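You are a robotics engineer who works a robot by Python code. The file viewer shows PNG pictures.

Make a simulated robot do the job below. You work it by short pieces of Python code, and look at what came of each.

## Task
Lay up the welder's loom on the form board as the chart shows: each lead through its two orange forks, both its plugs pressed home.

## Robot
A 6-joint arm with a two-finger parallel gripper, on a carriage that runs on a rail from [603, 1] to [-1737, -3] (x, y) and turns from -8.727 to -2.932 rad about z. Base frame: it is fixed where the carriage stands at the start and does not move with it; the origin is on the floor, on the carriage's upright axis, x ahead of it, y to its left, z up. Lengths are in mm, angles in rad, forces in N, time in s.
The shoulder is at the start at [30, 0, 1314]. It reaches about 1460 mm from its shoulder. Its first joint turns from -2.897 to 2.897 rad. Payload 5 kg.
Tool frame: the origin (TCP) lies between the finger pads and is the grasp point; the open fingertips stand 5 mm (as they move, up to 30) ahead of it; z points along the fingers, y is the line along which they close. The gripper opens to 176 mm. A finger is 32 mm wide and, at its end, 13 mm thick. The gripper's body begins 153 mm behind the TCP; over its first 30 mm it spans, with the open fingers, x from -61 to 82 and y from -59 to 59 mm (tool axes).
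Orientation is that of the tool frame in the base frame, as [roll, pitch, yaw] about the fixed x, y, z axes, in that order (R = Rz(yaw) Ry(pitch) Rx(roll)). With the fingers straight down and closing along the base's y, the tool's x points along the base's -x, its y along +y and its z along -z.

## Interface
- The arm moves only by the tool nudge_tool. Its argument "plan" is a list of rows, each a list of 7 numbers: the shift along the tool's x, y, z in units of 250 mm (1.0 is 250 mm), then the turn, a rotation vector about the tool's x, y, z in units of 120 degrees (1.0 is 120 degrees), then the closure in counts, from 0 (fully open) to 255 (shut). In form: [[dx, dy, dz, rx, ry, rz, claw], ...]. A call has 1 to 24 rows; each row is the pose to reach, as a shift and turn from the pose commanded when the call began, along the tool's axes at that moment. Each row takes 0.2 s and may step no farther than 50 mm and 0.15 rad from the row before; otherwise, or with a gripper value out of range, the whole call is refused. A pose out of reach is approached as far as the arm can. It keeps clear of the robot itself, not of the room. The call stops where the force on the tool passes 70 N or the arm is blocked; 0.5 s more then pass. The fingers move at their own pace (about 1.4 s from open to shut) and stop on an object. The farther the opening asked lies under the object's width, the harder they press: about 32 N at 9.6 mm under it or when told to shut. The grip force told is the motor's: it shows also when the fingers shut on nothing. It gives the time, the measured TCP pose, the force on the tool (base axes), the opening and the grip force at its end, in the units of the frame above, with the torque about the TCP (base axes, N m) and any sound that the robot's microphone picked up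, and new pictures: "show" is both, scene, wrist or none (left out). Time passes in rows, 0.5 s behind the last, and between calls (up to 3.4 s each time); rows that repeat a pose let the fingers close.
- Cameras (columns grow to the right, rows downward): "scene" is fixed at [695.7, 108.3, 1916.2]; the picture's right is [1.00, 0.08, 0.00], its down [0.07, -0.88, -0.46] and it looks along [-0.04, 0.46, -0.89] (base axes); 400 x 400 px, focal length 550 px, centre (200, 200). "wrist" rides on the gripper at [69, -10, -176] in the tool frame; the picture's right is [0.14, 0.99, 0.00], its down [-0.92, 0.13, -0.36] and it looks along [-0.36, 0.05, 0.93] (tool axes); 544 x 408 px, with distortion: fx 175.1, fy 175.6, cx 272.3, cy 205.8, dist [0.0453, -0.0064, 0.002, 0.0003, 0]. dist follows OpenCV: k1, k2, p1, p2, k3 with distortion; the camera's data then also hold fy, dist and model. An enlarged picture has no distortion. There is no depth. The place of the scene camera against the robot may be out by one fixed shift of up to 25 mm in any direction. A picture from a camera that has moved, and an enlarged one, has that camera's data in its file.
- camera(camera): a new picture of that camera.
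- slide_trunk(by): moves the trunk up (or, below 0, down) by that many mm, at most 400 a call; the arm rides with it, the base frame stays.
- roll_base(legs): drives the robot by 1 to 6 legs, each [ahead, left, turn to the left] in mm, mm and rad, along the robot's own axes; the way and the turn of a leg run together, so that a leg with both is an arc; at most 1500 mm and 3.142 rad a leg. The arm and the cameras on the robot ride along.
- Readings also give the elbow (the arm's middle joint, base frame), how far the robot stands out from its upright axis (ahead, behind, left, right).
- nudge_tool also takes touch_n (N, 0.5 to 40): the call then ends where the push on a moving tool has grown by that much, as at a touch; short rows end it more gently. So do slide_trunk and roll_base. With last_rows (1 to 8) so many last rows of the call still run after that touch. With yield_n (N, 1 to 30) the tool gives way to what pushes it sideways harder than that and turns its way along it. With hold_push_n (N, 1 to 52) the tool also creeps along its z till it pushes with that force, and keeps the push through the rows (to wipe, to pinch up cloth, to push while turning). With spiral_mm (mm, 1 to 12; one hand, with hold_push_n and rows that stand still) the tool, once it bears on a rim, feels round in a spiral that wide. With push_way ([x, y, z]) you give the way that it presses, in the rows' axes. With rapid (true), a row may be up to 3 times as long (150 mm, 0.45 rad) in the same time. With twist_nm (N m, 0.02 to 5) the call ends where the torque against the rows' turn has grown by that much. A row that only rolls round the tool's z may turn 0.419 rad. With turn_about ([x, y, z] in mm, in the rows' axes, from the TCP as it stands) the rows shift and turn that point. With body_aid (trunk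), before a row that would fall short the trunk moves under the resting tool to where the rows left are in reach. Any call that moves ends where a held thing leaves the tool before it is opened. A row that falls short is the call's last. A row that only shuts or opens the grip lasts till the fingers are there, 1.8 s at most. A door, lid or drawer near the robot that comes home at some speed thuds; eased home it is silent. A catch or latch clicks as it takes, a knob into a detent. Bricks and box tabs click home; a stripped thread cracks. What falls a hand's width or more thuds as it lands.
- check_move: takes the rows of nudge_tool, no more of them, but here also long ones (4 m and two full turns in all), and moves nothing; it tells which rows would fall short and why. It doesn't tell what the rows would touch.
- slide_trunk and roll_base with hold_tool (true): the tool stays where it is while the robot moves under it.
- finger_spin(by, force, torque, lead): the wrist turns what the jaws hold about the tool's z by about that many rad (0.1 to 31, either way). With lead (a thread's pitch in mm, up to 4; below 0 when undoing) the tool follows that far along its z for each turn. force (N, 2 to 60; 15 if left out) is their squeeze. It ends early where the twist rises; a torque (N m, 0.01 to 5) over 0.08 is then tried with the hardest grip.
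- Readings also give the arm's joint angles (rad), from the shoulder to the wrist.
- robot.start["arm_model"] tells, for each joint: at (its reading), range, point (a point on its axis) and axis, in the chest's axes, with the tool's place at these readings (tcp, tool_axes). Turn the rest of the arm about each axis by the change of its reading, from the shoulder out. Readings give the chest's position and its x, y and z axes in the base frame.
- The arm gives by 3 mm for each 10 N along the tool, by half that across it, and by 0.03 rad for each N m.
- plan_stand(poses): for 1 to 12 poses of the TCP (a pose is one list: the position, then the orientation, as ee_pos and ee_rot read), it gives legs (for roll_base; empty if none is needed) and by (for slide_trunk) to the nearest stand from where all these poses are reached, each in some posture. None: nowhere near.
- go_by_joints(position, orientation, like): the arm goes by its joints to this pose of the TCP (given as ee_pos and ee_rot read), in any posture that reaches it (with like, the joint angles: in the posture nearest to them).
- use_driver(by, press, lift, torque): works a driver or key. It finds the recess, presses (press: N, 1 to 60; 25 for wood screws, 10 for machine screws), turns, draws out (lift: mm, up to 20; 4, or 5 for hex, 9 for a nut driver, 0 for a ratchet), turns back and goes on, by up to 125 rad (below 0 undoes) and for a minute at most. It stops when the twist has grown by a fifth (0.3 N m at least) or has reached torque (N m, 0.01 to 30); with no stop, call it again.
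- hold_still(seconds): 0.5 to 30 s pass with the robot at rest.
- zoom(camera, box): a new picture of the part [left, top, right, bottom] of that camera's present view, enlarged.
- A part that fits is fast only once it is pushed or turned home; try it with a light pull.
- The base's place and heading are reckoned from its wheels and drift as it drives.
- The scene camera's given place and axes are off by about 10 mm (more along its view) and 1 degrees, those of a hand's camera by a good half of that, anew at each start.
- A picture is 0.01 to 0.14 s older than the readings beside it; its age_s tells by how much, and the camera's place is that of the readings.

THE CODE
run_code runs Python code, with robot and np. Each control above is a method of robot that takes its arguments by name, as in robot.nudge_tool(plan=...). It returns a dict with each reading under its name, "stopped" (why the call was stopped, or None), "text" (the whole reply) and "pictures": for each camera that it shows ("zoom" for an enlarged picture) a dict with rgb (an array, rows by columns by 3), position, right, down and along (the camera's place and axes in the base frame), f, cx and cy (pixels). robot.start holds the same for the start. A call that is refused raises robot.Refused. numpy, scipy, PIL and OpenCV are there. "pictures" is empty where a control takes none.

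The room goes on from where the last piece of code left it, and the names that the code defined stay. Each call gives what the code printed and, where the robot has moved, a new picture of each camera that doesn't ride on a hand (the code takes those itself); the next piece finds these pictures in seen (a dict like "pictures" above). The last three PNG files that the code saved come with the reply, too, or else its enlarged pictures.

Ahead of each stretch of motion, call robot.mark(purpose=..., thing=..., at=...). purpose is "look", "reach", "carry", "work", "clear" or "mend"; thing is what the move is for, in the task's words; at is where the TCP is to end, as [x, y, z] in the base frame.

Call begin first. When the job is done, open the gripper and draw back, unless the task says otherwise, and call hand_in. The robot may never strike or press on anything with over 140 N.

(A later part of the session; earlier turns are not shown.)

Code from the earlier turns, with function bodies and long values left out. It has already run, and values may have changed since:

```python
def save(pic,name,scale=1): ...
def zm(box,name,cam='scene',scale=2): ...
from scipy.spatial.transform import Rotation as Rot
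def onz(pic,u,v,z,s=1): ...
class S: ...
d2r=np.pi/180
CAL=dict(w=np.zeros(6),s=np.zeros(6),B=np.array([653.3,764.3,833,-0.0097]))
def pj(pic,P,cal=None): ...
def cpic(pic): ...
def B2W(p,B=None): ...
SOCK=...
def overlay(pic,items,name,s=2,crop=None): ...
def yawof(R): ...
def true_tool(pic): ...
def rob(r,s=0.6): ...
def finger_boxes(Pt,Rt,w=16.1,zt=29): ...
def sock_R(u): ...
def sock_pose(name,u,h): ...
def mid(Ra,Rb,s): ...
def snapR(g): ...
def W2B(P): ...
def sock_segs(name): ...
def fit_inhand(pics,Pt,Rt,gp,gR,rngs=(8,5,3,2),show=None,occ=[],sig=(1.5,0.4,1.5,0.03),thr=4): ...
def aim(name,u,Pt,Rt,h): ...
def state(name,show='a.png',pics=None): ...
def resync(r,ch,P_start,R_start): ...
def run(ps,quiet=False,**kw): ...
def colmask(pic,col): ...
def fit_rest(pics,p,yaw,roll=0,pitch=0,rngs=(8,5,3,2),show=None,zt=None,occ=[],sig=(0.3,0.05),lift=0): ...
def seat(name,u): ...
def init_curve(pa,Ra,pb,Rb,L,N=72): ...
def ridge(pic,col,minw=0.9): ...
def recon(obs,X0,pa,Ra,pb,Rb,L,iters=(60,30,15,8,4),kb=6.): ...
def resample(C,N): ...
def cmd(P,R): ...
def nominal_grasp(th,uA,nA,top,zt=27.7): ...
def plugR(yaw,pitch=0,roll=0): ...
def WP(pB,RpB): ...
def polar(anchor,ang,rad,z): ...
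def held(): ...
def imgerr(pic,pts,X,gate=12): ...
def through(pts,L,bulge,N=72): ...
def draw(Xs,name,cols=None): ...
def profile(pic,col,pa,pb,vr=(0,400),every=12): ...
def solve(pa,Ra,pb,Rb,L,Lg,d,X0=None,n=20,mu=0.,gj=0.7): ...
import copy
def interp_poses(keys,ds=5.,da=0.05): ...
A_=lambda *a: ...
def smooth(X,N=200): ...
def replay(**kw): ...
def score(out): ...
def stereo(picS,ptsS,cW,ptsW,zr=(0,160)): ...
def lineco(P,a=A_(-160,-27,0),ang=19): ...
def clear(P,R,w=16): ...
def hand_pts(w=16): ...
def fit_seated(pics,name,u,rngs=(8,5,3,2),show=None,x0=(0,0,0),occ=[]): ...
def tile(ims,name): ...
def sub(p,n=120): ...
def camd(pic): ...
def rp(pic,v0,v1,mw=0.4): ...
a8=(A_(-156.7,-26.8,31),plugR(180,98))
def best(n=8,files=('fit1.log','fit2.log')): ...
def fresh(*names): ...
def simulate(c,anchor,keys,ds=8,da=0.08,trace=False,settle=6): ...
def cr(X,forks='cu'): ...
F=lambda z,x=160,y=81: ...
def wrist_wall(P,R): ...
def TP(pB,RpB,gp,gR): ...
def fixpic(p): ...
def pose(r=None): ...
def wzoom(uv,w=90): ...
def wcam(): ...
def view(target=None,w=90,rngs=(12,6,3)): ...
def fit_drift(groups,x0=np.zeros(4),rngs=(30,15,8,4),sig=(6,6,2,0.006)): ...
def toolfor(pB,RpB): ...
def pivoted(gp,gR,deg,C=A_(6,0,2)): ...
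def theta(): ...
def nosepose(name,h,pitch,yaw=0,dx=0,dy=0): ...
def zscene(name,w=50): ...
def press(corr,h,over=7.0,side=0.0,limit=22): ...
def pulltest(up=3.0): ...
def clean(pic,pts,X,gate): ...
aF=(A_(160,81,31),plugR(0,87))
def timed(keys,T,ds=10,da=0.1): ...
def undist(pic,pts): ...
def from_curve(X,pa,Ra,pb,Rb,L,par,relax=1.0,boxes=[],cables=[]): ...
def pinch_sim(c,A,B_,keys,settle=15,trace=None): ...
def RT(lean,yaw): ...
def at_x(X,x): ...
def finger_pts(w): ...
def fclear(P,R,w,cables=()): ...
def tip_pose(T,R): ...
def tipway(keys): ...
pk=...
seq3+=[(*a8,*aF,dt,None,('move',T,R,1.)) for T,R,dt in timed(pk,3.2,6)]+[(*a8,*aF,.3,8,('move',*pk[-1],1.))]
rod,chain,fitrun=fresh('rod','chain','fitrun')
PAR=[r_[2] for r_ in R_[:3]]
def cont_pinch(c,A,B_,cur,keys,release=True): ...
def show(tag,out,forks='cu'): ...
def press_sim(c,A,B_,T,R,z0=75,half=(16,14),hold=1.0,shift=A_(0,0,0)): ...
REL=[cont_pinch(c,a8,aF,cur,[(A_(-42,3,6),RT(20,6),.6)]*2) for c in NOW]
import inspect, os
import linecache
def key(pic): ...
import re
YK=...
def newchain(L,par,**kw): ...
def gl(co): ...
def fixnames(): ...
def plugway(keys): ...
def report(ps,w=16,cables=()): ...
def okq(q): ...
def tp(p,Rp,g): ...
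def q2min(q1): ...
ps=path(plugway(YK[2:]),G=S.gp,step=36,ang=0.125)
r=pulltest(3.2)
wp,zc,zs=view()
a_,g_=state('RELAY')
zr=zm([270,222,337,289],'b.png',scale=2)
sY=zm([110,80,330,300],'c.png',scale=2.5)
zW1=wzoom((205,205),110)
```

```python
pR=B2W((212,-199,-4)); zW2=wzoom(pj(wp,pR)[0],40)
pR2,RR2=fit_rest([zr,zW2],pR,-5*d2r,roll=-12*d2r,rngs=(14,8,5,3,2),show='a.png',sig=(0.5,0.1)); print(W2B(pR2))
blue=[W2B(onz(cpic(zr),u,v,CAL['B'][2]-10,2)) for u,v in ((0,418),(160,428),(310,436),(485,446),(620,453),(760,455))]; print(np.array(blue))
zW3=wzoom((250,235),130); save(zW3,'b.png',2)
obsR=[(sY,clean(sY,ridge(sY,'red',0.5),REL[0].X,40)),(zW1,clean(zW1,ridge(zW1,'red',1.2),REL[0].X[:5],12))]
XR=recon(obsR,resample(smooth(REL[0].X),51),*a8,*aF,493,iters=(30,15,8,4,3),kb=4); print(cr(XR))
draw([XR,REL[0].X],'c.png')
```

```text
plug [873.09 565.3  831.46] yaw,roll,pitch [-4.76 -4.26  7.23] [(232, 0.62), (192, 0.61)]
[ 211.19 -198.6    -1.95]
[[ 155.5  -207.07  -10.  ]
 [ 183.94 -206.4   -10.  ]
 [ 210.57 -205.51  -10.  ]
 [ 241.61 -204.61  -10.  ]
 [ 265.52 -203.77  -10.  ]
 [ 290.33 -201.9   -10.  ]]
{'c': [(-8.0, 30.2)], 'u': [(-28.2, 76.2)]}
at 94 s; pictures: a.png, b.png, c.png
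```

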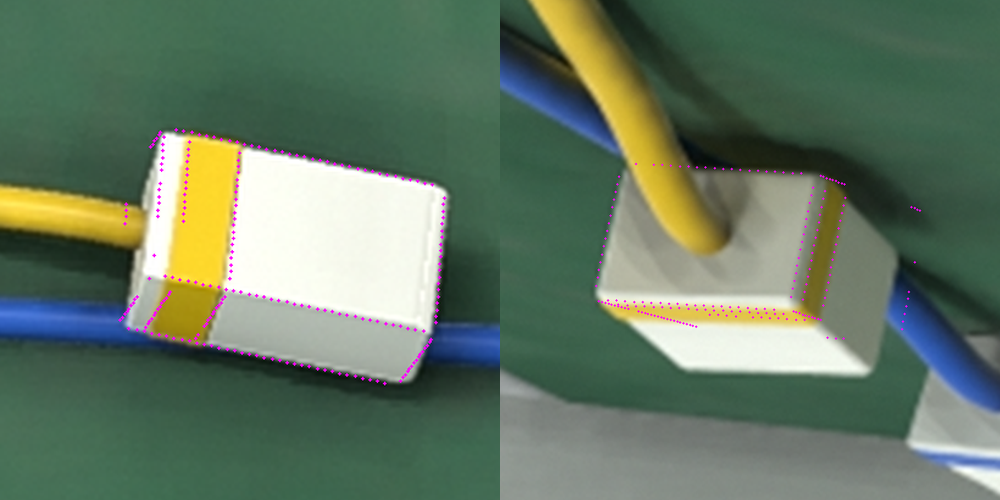

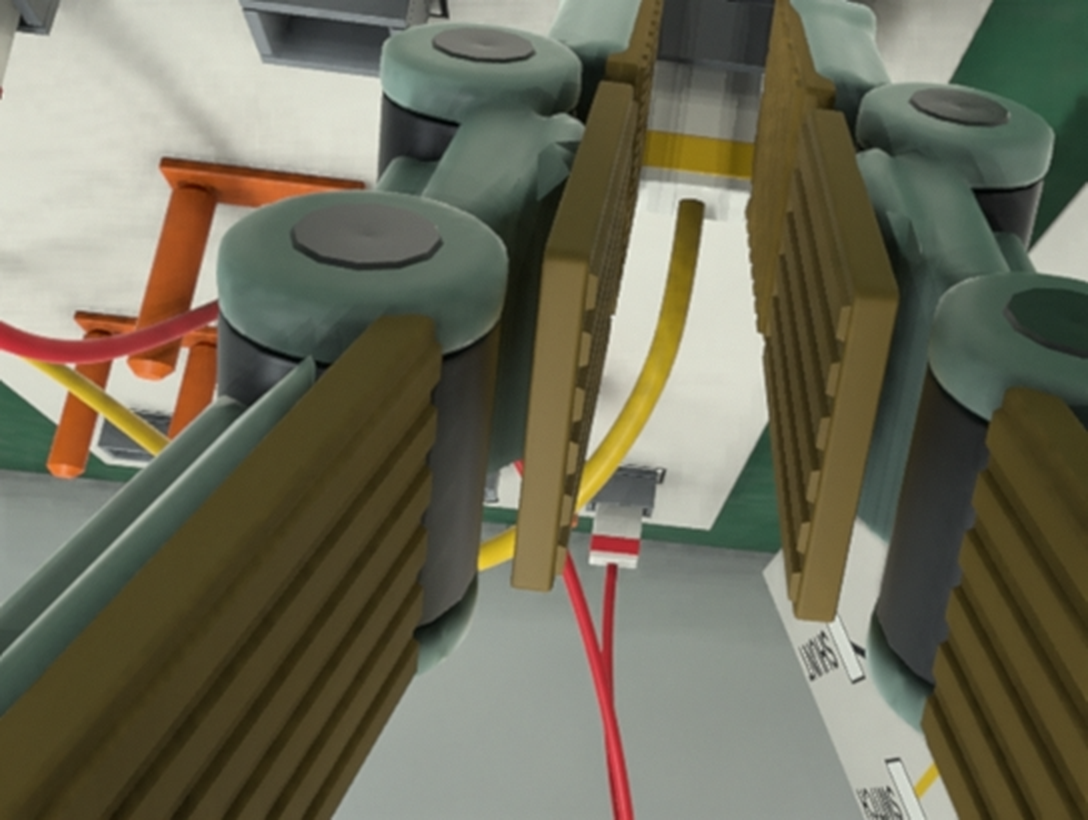

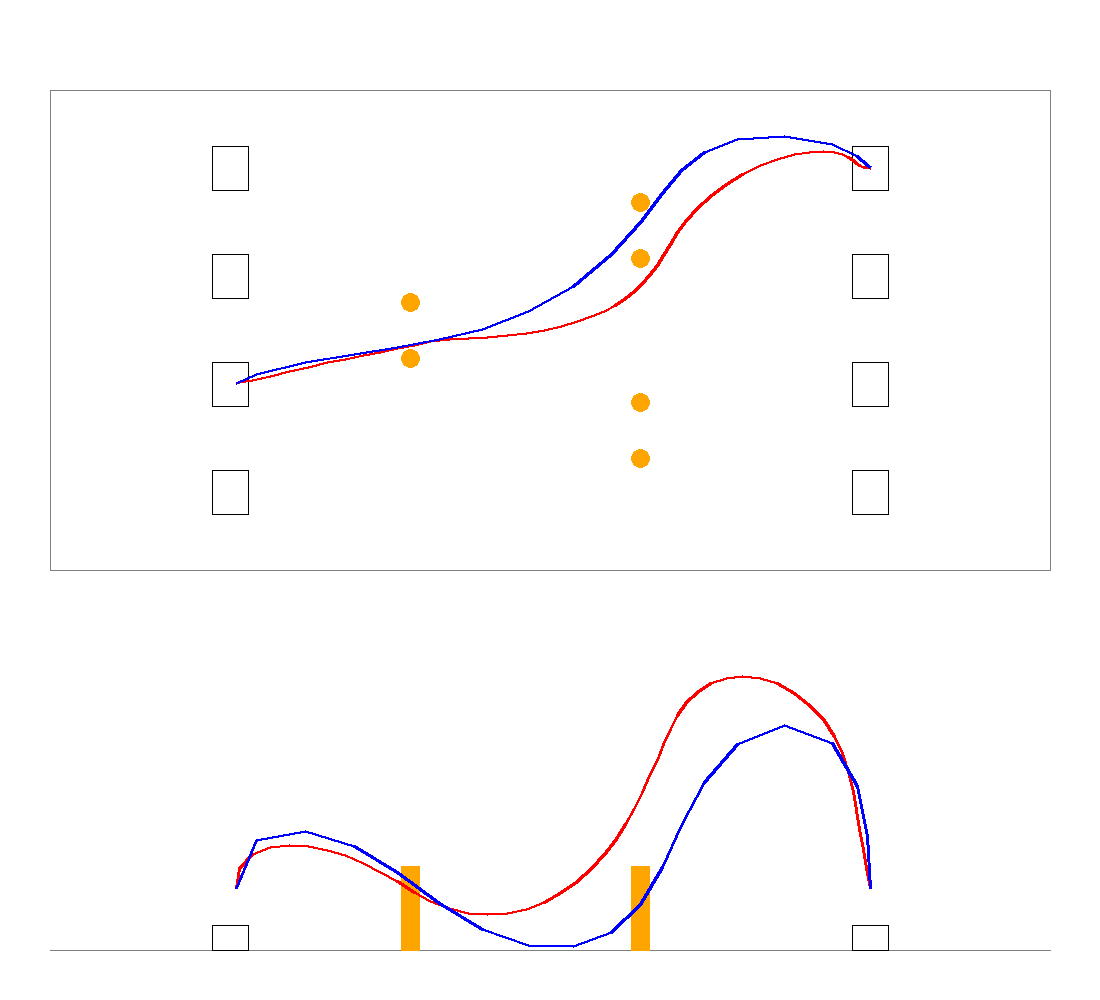

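```python
su=zm([200,115,255,170],'a.png',scale=2)
zW4=wzoom((259,258),75); save(zW4,'b.png',2)
obsR=[(sY,clean(sY,ridge(sY,'red',0.5),REL[0].X,40)),(zW1,clean(zW1,ridge(zW1,'red',1.2),REL[0].X[:5],12)),(zW4,clean(zW4,ridge(zW4,'red',1.2),REL[0].X[8:-2],40))]
XR=recon(obsR,resample(smooth(REL[0].X),51),*a8,*aF,493,iters=(30,15,8,4,3),kb=4); print(cr(XR))
draw([XR,REL[0].X],'c.png')
```

```text
{'c': [(-8.2, 30.4)], 'u': [(3.7, 28.7)]}
at 94 s; pictures: a.png, b.png, c.png
```

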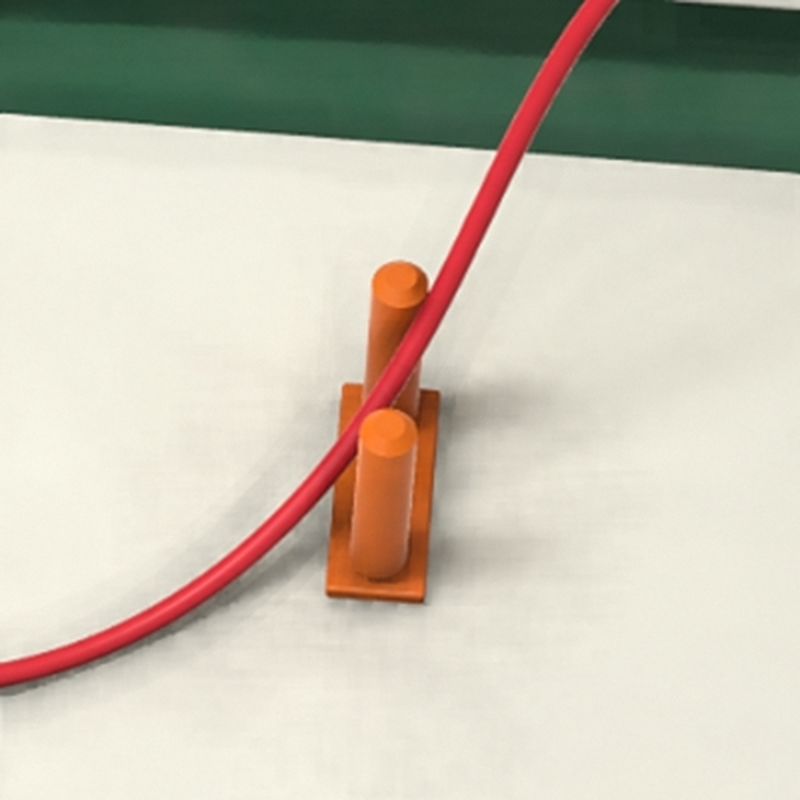

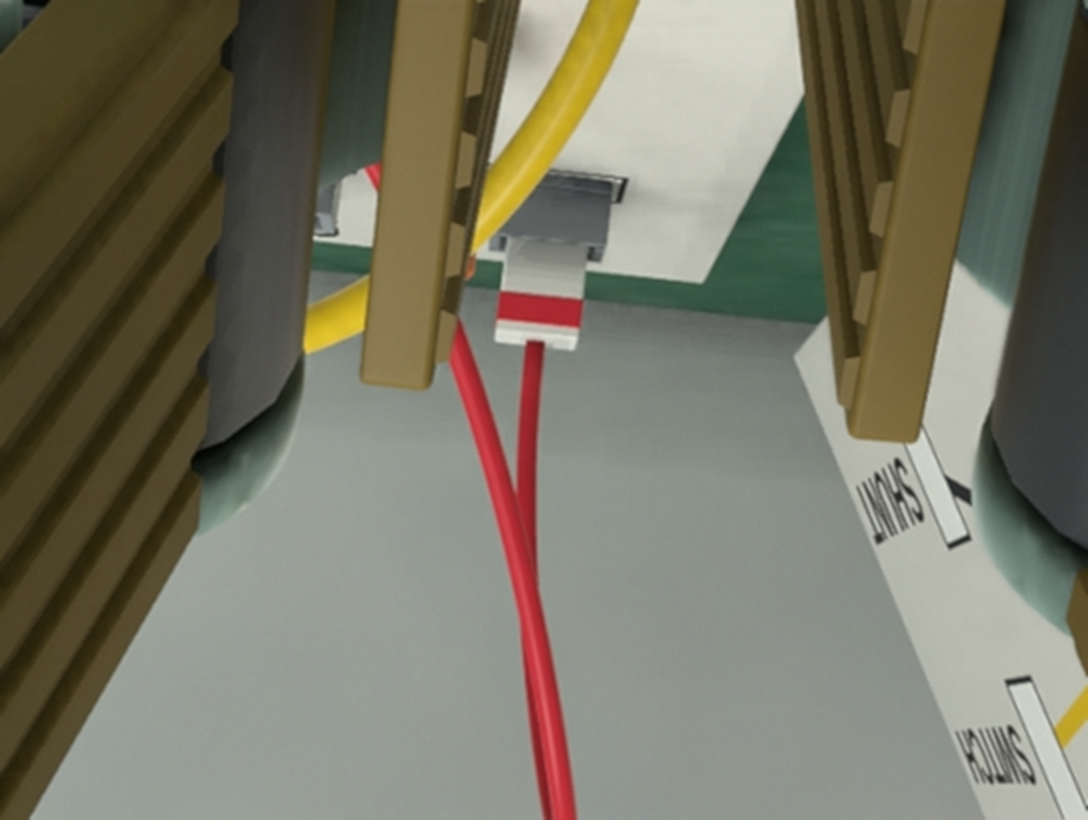

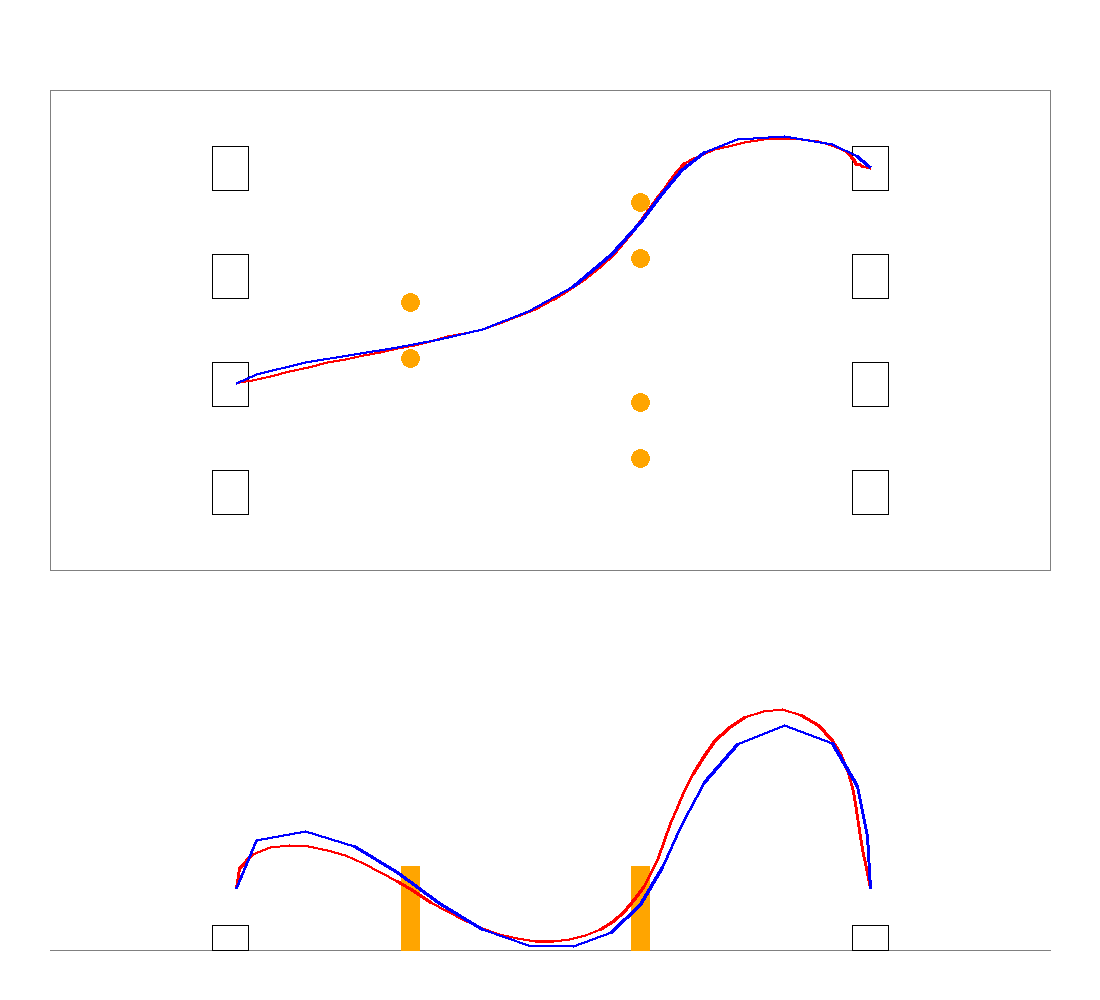

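```python
SB=[(A_(x,y,6.25),np.eye(3),A_(9.3,11.3,6.25)) for x,y in SOCK.values()]
bY=(A_(211.2,-198.6,-2),plugR(-4.8,7,-4)); aY=(A_(-160,81,30.5),plugR(180,90))
YC=[]
for par in PAR:
    c=newchain(518,par); c.cables=[XR[::2]]; c.boxes=SB[:]
    b0=(A_(211.9,-199.2,-4),plugR(-2,0,-15))
    for k in range(4): c.step(*YK[0],*b0,iters=15)
    ip=interp_poses(YK,8,0.08)
    for i,(p,R) in enumerate(ip):
        s_=(i+1)/len(ip); c.step(p,R,b0[0]+(bY[0]-b0[0])*s_,mid(b0[1],bY[1],s_),iters=12,dt=0.05)
    for k in range(8): c.step(A_(-160,81,47.5-2.125*(k+1)),YK[-1][1],*bY,iters=12,dt=0.6)
    YC.append(c); print(cr(c.X,'cl'),c.fend,c.tend)
overlay(sY,[(pj(sY,B2W(smooth(c.X))),col) for c,col in zip(YC,[(255,0,255),(0,255,255),(0,0,0)])],'a.png',3)
overlay(zW3,[(pj(zW3,B2W(smooth(c.X))),col) for c,col in zip(YC,[(255,0,255),(0,255,255),(0,0,0)])],'b.png',2)
draw([XR]+[c.X for c in YC],'c.png')
```

```text
{'c': [(17.3, 57.8)], 'l': [(-66.9, 1.8)]} [ -4.18 -11.55 125.23] [-380.23 6392.44 4897.71]
{'c': [(22.5, 60.0)], 'l': [(-59.1, 2.7)]} [-36.74  -0.61 122.35] [-391.8  6265.28 5585.51]
{'c': [(17.3, 55.9)], 'l': [(-66.6, 1.8)]} [-25.34  -1.27 127.9 ] [-196.61 6616.11 5048.92]
at 94 s; pictures: a.png, b.png, c.png
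```

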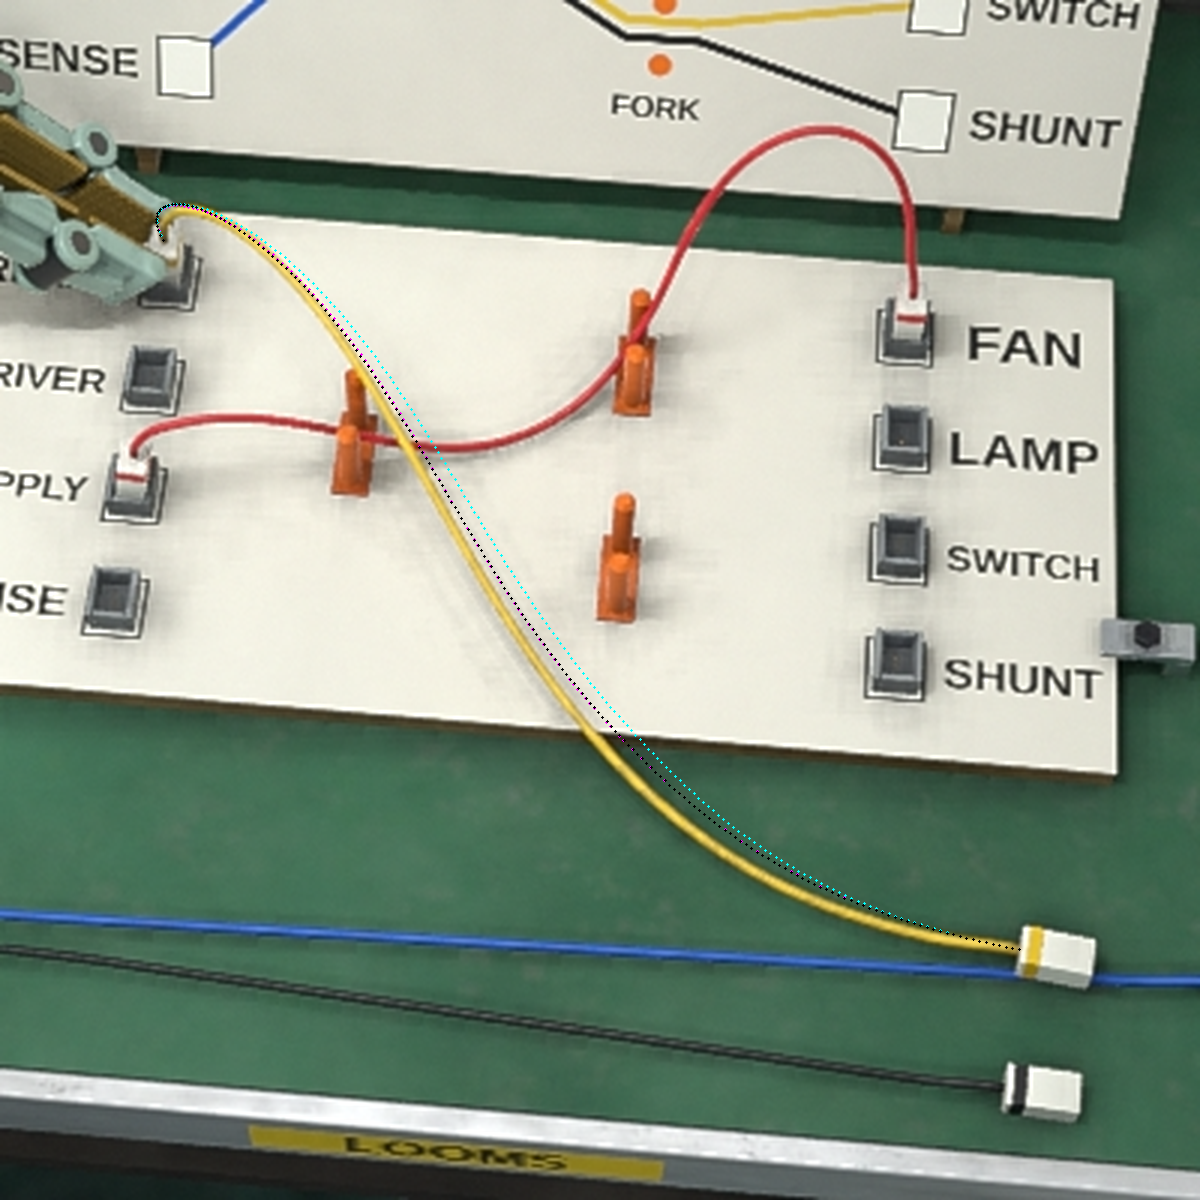

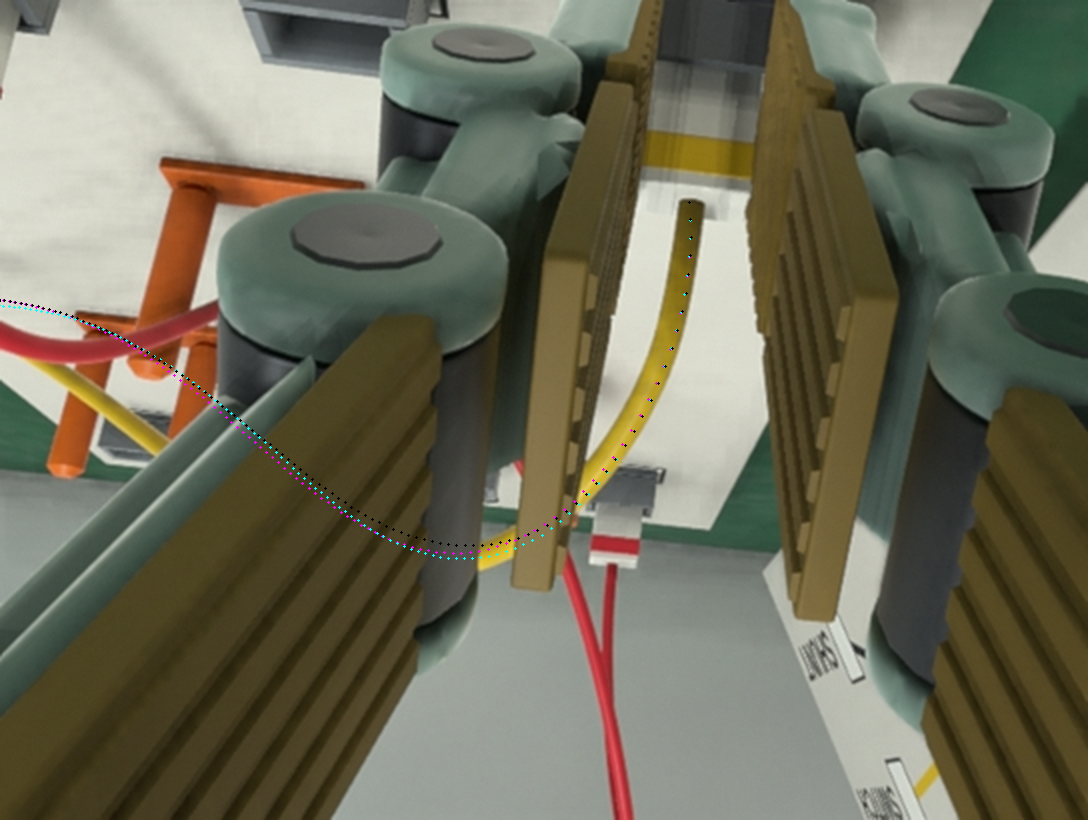

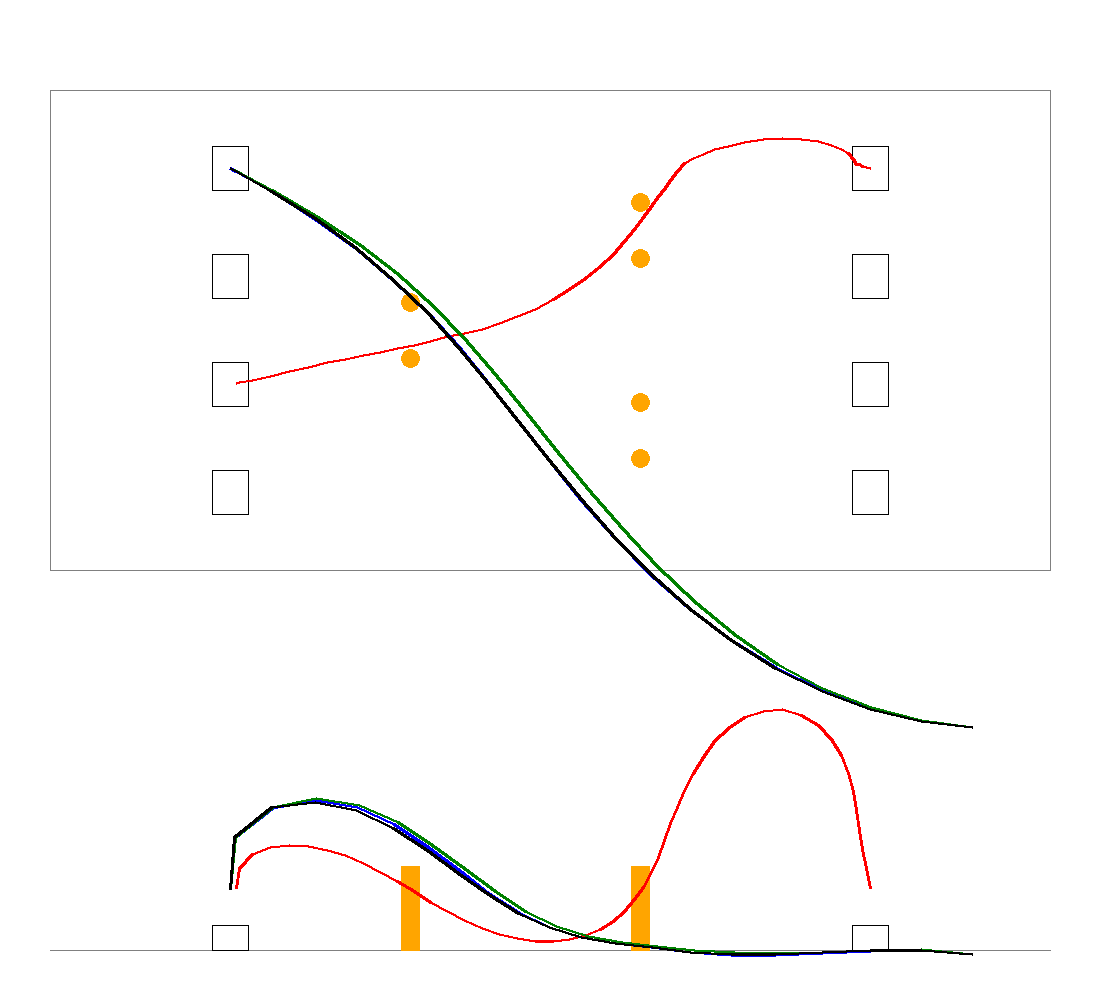

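```python
def K_(p,yaw,pitch=0,hold=0,roll=0): return (A_(*p),plugR(yaw,pitch,roll),hold)
def sim(c,A,keys,speed=130.,ds=9,da=0.09,trace=None):
    "keys: (pos,R,hold); starts from c.B"
    c=copy.deepcopy(c); prev=c.B; c.tr=[]; c.at=[]
    for p,R,hold in keys:
        d=np.linalg.norm(p-prev[0]); ip=interp_poses([prev,(p,R)],ds,da); dur=max(d/speed,Rot.from_matrix(R@prev[1].T).magnitude()/0.6,0.05)
        for q,r_ in ip: c.step(*A,q,r_,iters=12,dt=dur/len(ip)); c.tr.append(c.X.copy())
        for k in range(3 if hold else 0): c.step(*A,p,R,iters=12,dt=hold/3)
        prev=(p,R); c.at.append((c.X.copy(),np.linalg.norm(c.fend)))
    c.B=prev; return c
def fx(X,f): 
    k=cr(X,f); return ' '.join('%s%s'%(n,[list(v) for v in k[n]]) for n in f)
for c in YC: c.B=bY
an=SOCK['RELAY']; aYt=(A_(-157.5,79,30.5),plugR(180,90)) 
k1=[K_((209,-205,15),-10,3),K_(polar(an,-41,480,25),-35),K_(polar(an,-41.5,505,20),-41),K_(polar(an,-41.5,514,18),-41.5,0,1.0)]
Y1=[sim(c,aY,k1) for c in YC]
for c in Y1: print([fx(X,'c')+' F%.0f'%F for X,F in c.at])
draw([XR]+[X for X,F in Y1[0].at],'a.png')
```

```text
['c[[15.6, 54.9]] F140', 'c[[10.3, 47.6]] F232', 'c[[5.1, 44.0]] F3867', 'c[[2.5, 38.0]] F4206']
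['c[[20.7, 57.3]] F137', 'c[[14.5, 49.4]] F239', 'c[[3.1, 45.0]] F3043', 'c[[2.5, 38.2]] F4563']
['c[[15.9, 53.1]] F141', 'c[[11.6, 46.4]] F244', 'c[[3.7, 43.2]] F3641', 'c[[2.5, 38.0]] F4715']
at 94 s; pictures: a.png
```

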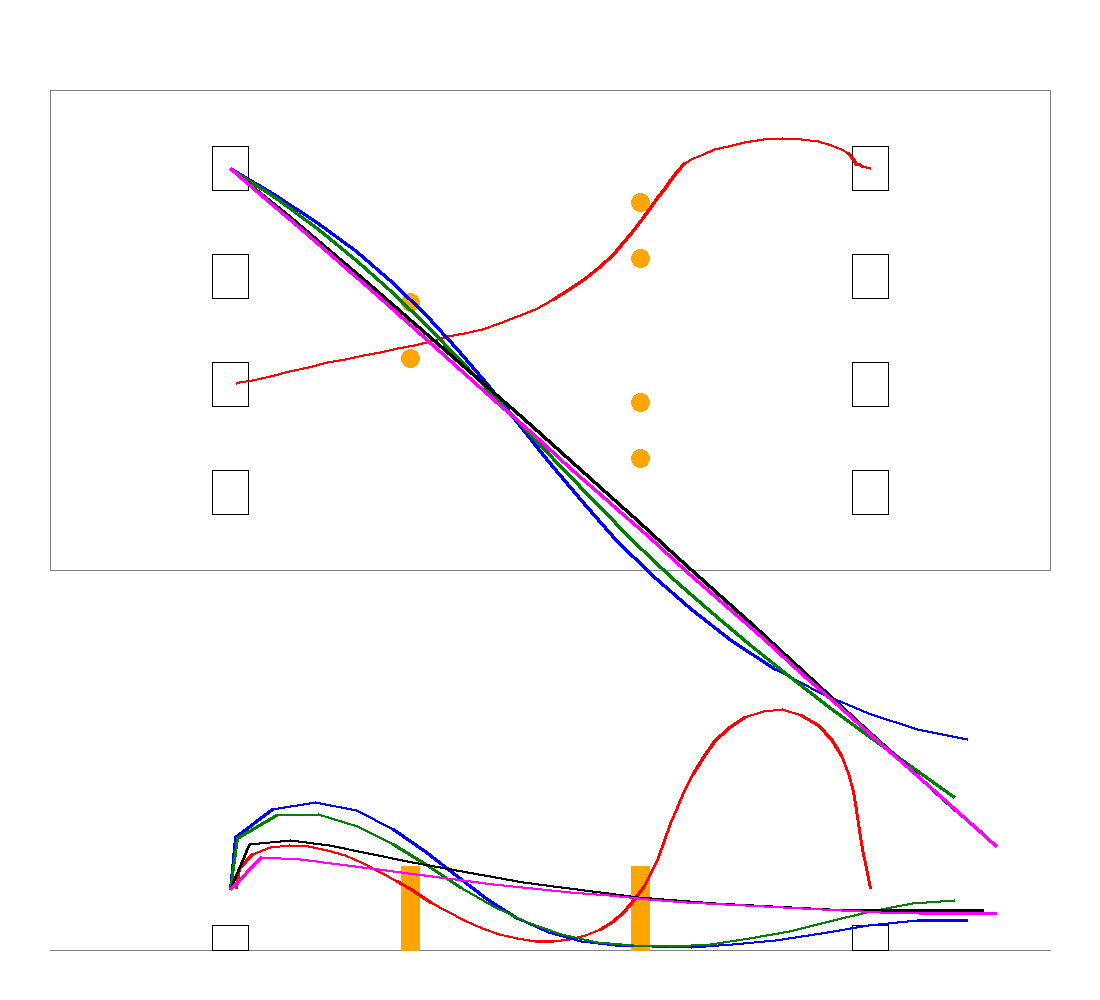

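```python
def anchor(name,tilt=0,az=0):
    Rt_=Rot.from_rotvec(tilt*d2r*A_(-np.sin(az*d2r),np.cos(az*d2r),0)).as_matrix(); R=Rt_@plugR(180 if SOCK[name][0]<0 else 0,90)
    return A_(*SOCK[name],7.0)-23.5*R[:,0],R
print(a8,anchor('SUPPLY',8,0))
aYt=anchor('RELAY',7,-35)
Y0=[sim(c,aY,k1[:2]) for c in YC]
Y1=[sim(c,aYt,[K_(polar(an,-42,505,16),-42),K_(polar(an,-42,516,14),-42,0,1.0)]) for c in Y0]
for c in Y1: print([fx(X,'c')+' F%.0f'%F for X,F in c.at])
FC=A_(-70,3); Xs=[XR]
def swing(c,rad,z,pitch,a0=-42,a1=-18,yawoff=0):
    ks=[K_(polar(FC,a0,(rad+395)/2,z*0.45),a0,pitch/2),K_(polar(FC,a0+4,rad,z),a0+4+yawoff,pitch),K_(polar(FC,(a0+a1)/2,rad,z),(a0+a1)/2+yawoff,pitch),K_(polar(FC,a1,rad,z),a1+yawoff,pitch)]
    return sim(c,aYt,ks)
for rad,z,pitch in [(370,90,0),(360,120,0),(350,120,0),(340,140,0),(350,140,-20),(320,160,0),(340,100,25),(320,120,30),(300,150,30),(365,110,-20)]:
    c=swing(Y1[0],rad,z,pitch); print(rad,z,pitch,[fx(X,'cl') for X,F in c.at[1:]],'max c %.0f'%max(cr(X,'c')['c'][0][1] for X in c.tr[3:])); Xs.append(c.X)
draw(Xs,'a.png')
```

```text
(array([-156.7,  -26.8,   31. ]), array([[ 0.14, -0.  , -0.99],
       [-0.  , -1.  ,  0.  ],
       [-0.99,  0.  , -0.14]])) (array([-156.73,  -27.  ,   30.27]), array([[-0.14, -0.  , -0.99],
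       [ 0.  , -1.  ,  0.  ],
       [-0.99,  0.  ,  0.14]]))
['c[[4.5, 43.3]] F1397', 'c[[1.9, 37.3]] F3646']
['c[[4.8, 44.1]] F1499', 'c[[2.0, 37.5]] F3887']
['c[[4.7, 43.7]] F1752', 'c[[1.9, 37.1]] F3993']
370 90 0 ['c[[15.3, 42.8]] l[[-30.3, 15.1]]', 'c[[18.0, 42.5]] l[[-22.1, 14.2]]', 'c[[12.5, 43.5]] l[[-20.1, 22.4]]'] max c 44
360 120 0 ['c[[14.5, 43.1]] l[[-32.2, 21.8]]', 'c[[17.5, 42.7]] l[[-22.0, 20.3]]', 'c[[11.8, 43.3]] l[[-20.6, 27.9]]'] max c 43
350 120 0 ['c[[7.8, 37.7]] l[[-39.4, 11.4]]', 'c[[7.8, 37.7]] l[[-21.5, 9.2]]', 'c[[7.7, 38.4]] l[[-21.2, 17.9]]'] max c 39
340 140 0 ['c[[10.0, 41.7]] l[[-38.3, 17.0]]', 'c[[10.0, 41.8]] l[[-21.6, 14.2]]', 'c[[9.6, 40.9]] l[[-21.2, 21.8]]'] max c 42
350 140 -20 ['c[[13.2, 42.7]] l[[-32.7, 21.3]]', 'c[[17.8, 42.6]] l[[-22.0, 19.8]]', 'c[[11.8, 42.8]] l[[-21.0, 27.0]]'] max c 43
320 160 0 ['c[[22.0, 37.0]] l[[-28.9, 15.6]]', 'c[[21.6, 35.7]] l[[-20.8, 12.9]]', 'c[[21.5, 35.9]] l[[-20.3, 18.9]]'] max c 47
340 100 25 ['c[[24.8, 42.0]] l[[-43.1, 8.7]]', 'c[[22.4, 41.2]] l[[-34.4, 7.1]]', 'c[[21.4, 38.6]] l[[-20.8, 5.4]]'] max c 46
320 120 30 ['c[[32.2, 44.9]] l[[-39.8, 13.1]]', 'c[[27.6, 44.3]] l[[-28.5, 8.7]]', 'c[[22.2, 39.4]] l[[-22.0, 8.7]]'] max c 49
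300 150 30 ['c[[33.1, 40.2]] l[[-32.8, 22.6]]', 'c[[30.4, 40.7]] l[[-23.5, 16.1]]', 'c[[23.9, 37.6]] l[[-22.1, 16.8]]'] max c 50
365 110 -20 ['c[[15.5, 43.1]] l[[-29.4, 18.8]]', 'c[[16.8, 43.0]] l[[-21.7, 17.6]]', 'c[[12.7, 43.6]] l[[-19.6, 24.6]]'] max c 44
at 94 s; pictures: a.png
```

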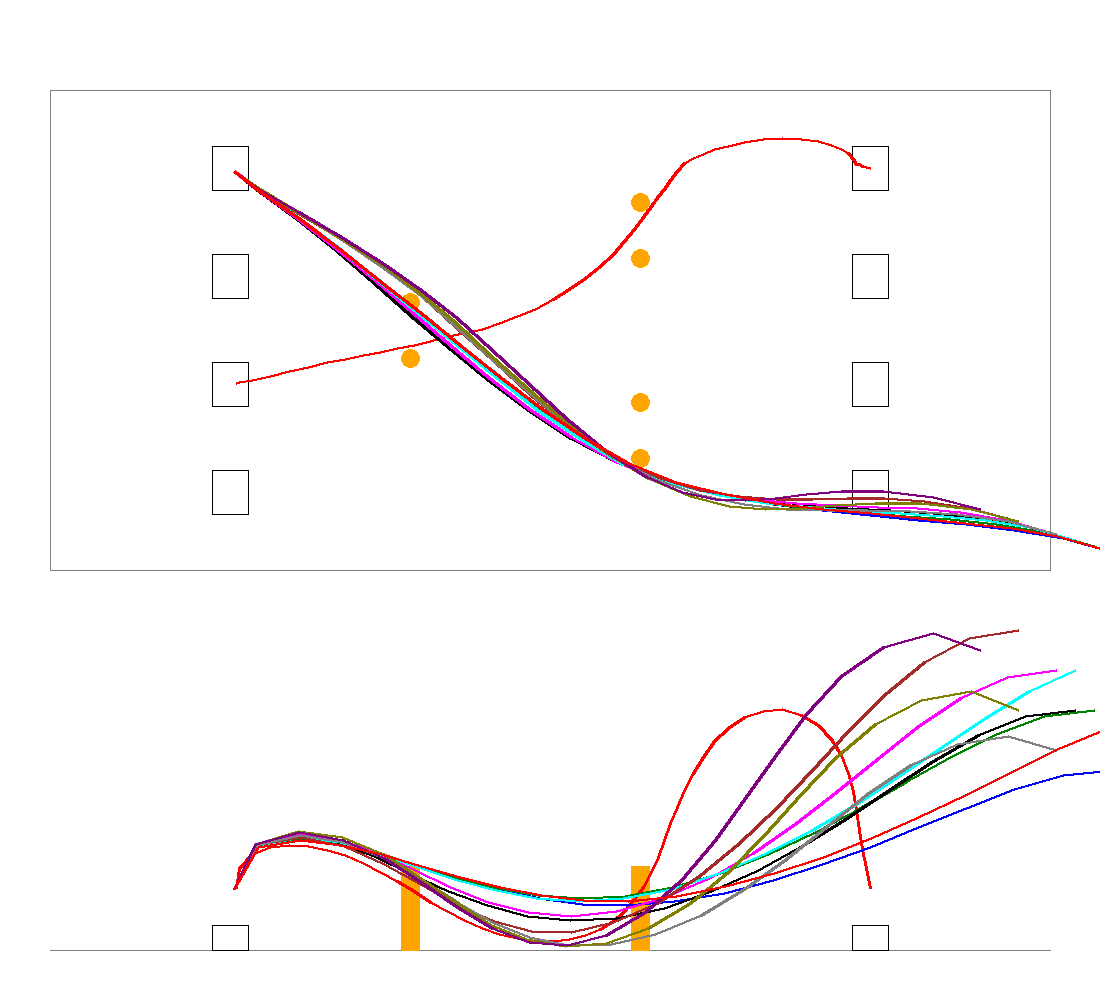

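```python
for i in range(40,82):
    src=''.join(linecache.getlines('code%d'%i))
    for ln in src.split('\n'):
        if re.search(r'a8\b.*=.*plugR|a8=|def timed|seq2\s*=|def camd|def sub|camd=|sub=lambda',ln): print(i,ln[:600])
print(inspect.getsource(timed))
tt=0
for i,x in enumerate(seq3):
    tt+=x[4]
    if x[5] is not None or i%8==0: print(i,round(tt,1),x[0].round(1),x[1][:,0],x[2].round(),x[3][:,0],x[5],x[6] and x[6][0])
print(fitrun.ev(**PAR[0]))
```

```text
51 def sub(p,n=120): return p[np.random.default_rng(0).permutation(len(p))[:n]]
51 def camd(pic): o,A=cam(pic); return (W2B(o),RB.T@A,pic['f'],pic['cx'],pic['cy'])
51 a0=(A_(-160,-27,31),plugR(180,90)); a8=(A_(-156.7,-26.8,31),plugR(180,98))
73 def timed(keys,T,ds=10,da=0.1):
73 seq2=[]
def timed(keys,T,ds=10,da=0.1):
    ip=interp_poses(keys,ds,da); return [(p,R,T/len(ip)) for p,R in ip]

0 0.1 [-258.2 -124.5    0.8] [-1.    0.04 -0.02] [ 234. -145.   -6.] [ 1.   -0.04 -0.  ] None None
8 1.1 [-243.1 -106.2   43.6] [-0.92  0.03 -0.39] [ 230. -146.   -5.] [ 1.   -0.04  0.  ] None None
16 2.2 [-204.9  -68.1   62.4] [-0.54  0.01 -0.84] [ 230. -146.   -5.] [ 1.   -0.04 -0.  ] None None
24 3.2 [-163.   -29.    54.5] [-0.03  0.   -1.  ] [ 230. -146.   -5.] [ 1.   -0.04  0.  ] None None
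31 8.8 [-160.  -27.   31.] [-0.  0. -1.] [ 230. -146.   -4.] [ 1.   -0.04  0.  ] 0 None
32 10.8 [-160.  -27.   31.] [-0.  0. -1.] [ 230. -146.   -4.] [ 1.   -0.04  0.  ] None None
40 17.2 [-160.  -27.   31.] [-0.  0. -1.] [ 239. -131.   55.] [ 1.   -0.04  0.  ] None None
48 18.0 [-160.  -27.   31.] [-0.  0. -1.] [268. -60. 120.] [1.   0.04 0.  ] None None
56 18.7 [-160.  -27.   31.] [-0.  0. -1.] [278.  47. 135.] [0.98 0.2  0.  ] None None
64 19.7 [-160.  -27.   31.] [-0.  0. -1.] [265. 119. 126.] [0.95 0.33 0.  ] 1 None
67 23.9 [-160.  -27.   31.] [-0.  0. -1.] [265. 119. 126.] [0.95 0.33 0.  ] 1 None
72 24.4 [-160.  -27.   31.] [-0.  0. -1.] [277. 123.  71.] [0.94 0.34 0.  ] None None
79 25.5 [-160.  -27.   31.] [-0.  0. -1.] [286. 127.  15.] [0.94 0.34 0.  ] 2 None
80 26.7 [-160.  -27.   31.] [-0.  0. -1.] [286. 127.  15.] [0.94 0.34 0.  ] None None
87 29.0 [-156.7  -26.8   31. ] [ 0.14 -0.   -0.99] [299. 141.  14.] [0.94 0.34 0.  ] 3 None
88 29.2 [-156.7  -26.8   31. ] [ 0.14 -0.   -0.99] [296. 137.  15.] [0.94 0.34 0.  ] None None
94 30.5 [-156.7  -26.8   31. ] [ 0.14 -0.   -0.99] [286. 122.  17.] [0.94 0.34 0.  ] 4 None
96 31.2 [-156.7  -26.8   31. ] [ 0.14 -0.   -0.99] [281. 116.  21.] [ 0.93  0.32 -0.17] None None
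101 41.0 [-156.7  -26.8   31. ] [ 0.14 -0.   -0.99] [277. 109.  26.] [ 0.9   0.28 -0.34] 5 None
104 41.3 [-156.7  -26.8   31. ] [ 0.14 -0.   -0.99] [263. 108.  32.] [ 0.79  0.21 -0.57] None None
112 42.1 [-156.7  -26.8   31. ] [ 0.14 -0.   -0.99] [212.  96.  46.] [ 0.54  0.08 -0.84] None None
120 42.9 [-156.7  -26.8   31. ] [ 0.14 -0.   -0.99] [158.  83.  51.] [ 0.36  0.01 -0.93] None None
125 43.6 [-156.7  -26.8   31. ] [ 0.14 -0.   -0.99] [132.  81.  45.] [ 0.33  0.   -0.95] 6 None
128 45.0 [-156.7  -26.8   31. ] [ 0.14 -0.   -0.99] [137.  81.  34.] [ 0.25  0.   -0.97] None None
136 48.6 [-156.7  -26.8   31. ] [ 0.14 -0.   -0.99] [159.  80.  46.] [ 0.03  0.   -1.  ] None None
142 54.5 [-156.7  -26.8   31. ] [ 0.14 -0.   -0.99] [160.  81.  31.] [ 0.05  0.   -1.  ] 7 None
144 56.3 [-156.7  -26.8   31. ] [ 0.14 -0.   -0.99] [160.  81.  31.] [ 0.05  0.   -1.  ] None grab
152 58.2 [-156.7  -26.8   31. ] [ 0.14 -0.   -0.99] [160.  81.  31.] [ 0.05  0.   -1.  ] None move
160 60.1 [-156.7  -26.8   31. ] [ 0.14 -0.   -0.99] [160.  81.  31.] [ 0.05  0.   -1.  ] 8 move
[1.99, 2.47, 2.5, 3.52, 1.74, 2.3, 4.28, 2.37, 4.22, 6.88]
at 94 s; pictures: none, as the robot has not moved
```

```python
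a8=(A_(-156.7,-26.8,30.5),plugR(180,82))
def fixa(x):
    t=np.degrees(np.arcsin(np.clip(x[1][0,0],-1,1)))
    return (x[0],plugR(180,90-t),*x[2:]) if (x[0][0]>-160.01 and t>0.05 and x[0][2]<32) else x
seq4=[fixa(x) for x in seq3]
seq4+=[(*a8,*aF,1.5,None,('move',*pk[-1],1.))]+[(*a8,*aF,dt,None,('move',T,R,1.)) for T,R,dt in timed([pk[-1],(A_(-41.8,2.2,7.7),RT(20,6))],1.0,4,0.06)]
seq4+=[(*a8,*aF,1.2,None,('move',A_(-41.8,2.2,7.7),RT(20,6),1.))]+[(*a8,*aF,dt,None,None) for dt in (.1,.1,.1,.1,.3,1,5)]+[(*a8,*aF,5,9,None)]
b0=(A_(211.9,-199.2,-4),plugR(-2,0,-15))
seqY=[(*YK[0],*b0,1,None,None)]*3; ip=interp_poses(YK,14,0.12)
for i,(p,R) in enumerate(ip): s_=(i+1)/len(ip); seqY.append((p,R,b0[0]+(bY[0]-b0[0])*s_,mid(b0[1],bY[1],s_),3.6/len(ip),None,None))
seqY+=[(A_(-160,81,47.5-4.25*(k+1)),YK[-1][1],*bY,1.0,None if k<3 else 10,None) for k in range(4)]
Xy=smooth(YC[0].X); obsY=[(p_,clean(p_,ridge(p_,'yellow',m_),Xy,25)) for p_,m_ in ((sY,0.5),(zW1,1.2),(zW3,1.2))]
obsY[0]=(sY,obsY[0][1][obsY[0][1][:,1]>66]); print([len(o[1]) for o in obsY])
XY=recon(obsY,resample(Xy,51),*aY,*bY,519,iters=(25,15,8,4,3),kb=4); print(cr(XY,'cl'))
overlay(sY,[(pj(sY,B2W(XY)),(255,0,255)),(obsY[0][1],(0,0,255))],'a.png',3); overlay(zW3,[(pj(zW3,B2W(resample(XY,200))),(255,0,255))],'b.png',2); draw([XR,XY,YC[0].X],'c.png')
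```

```text
[336, 289, 218]
{'c': [(8.2, 63.4)], 'l': [(-78.5, 1.1)]}
at 94 s; pictures: a.png, b.png, c.png
```

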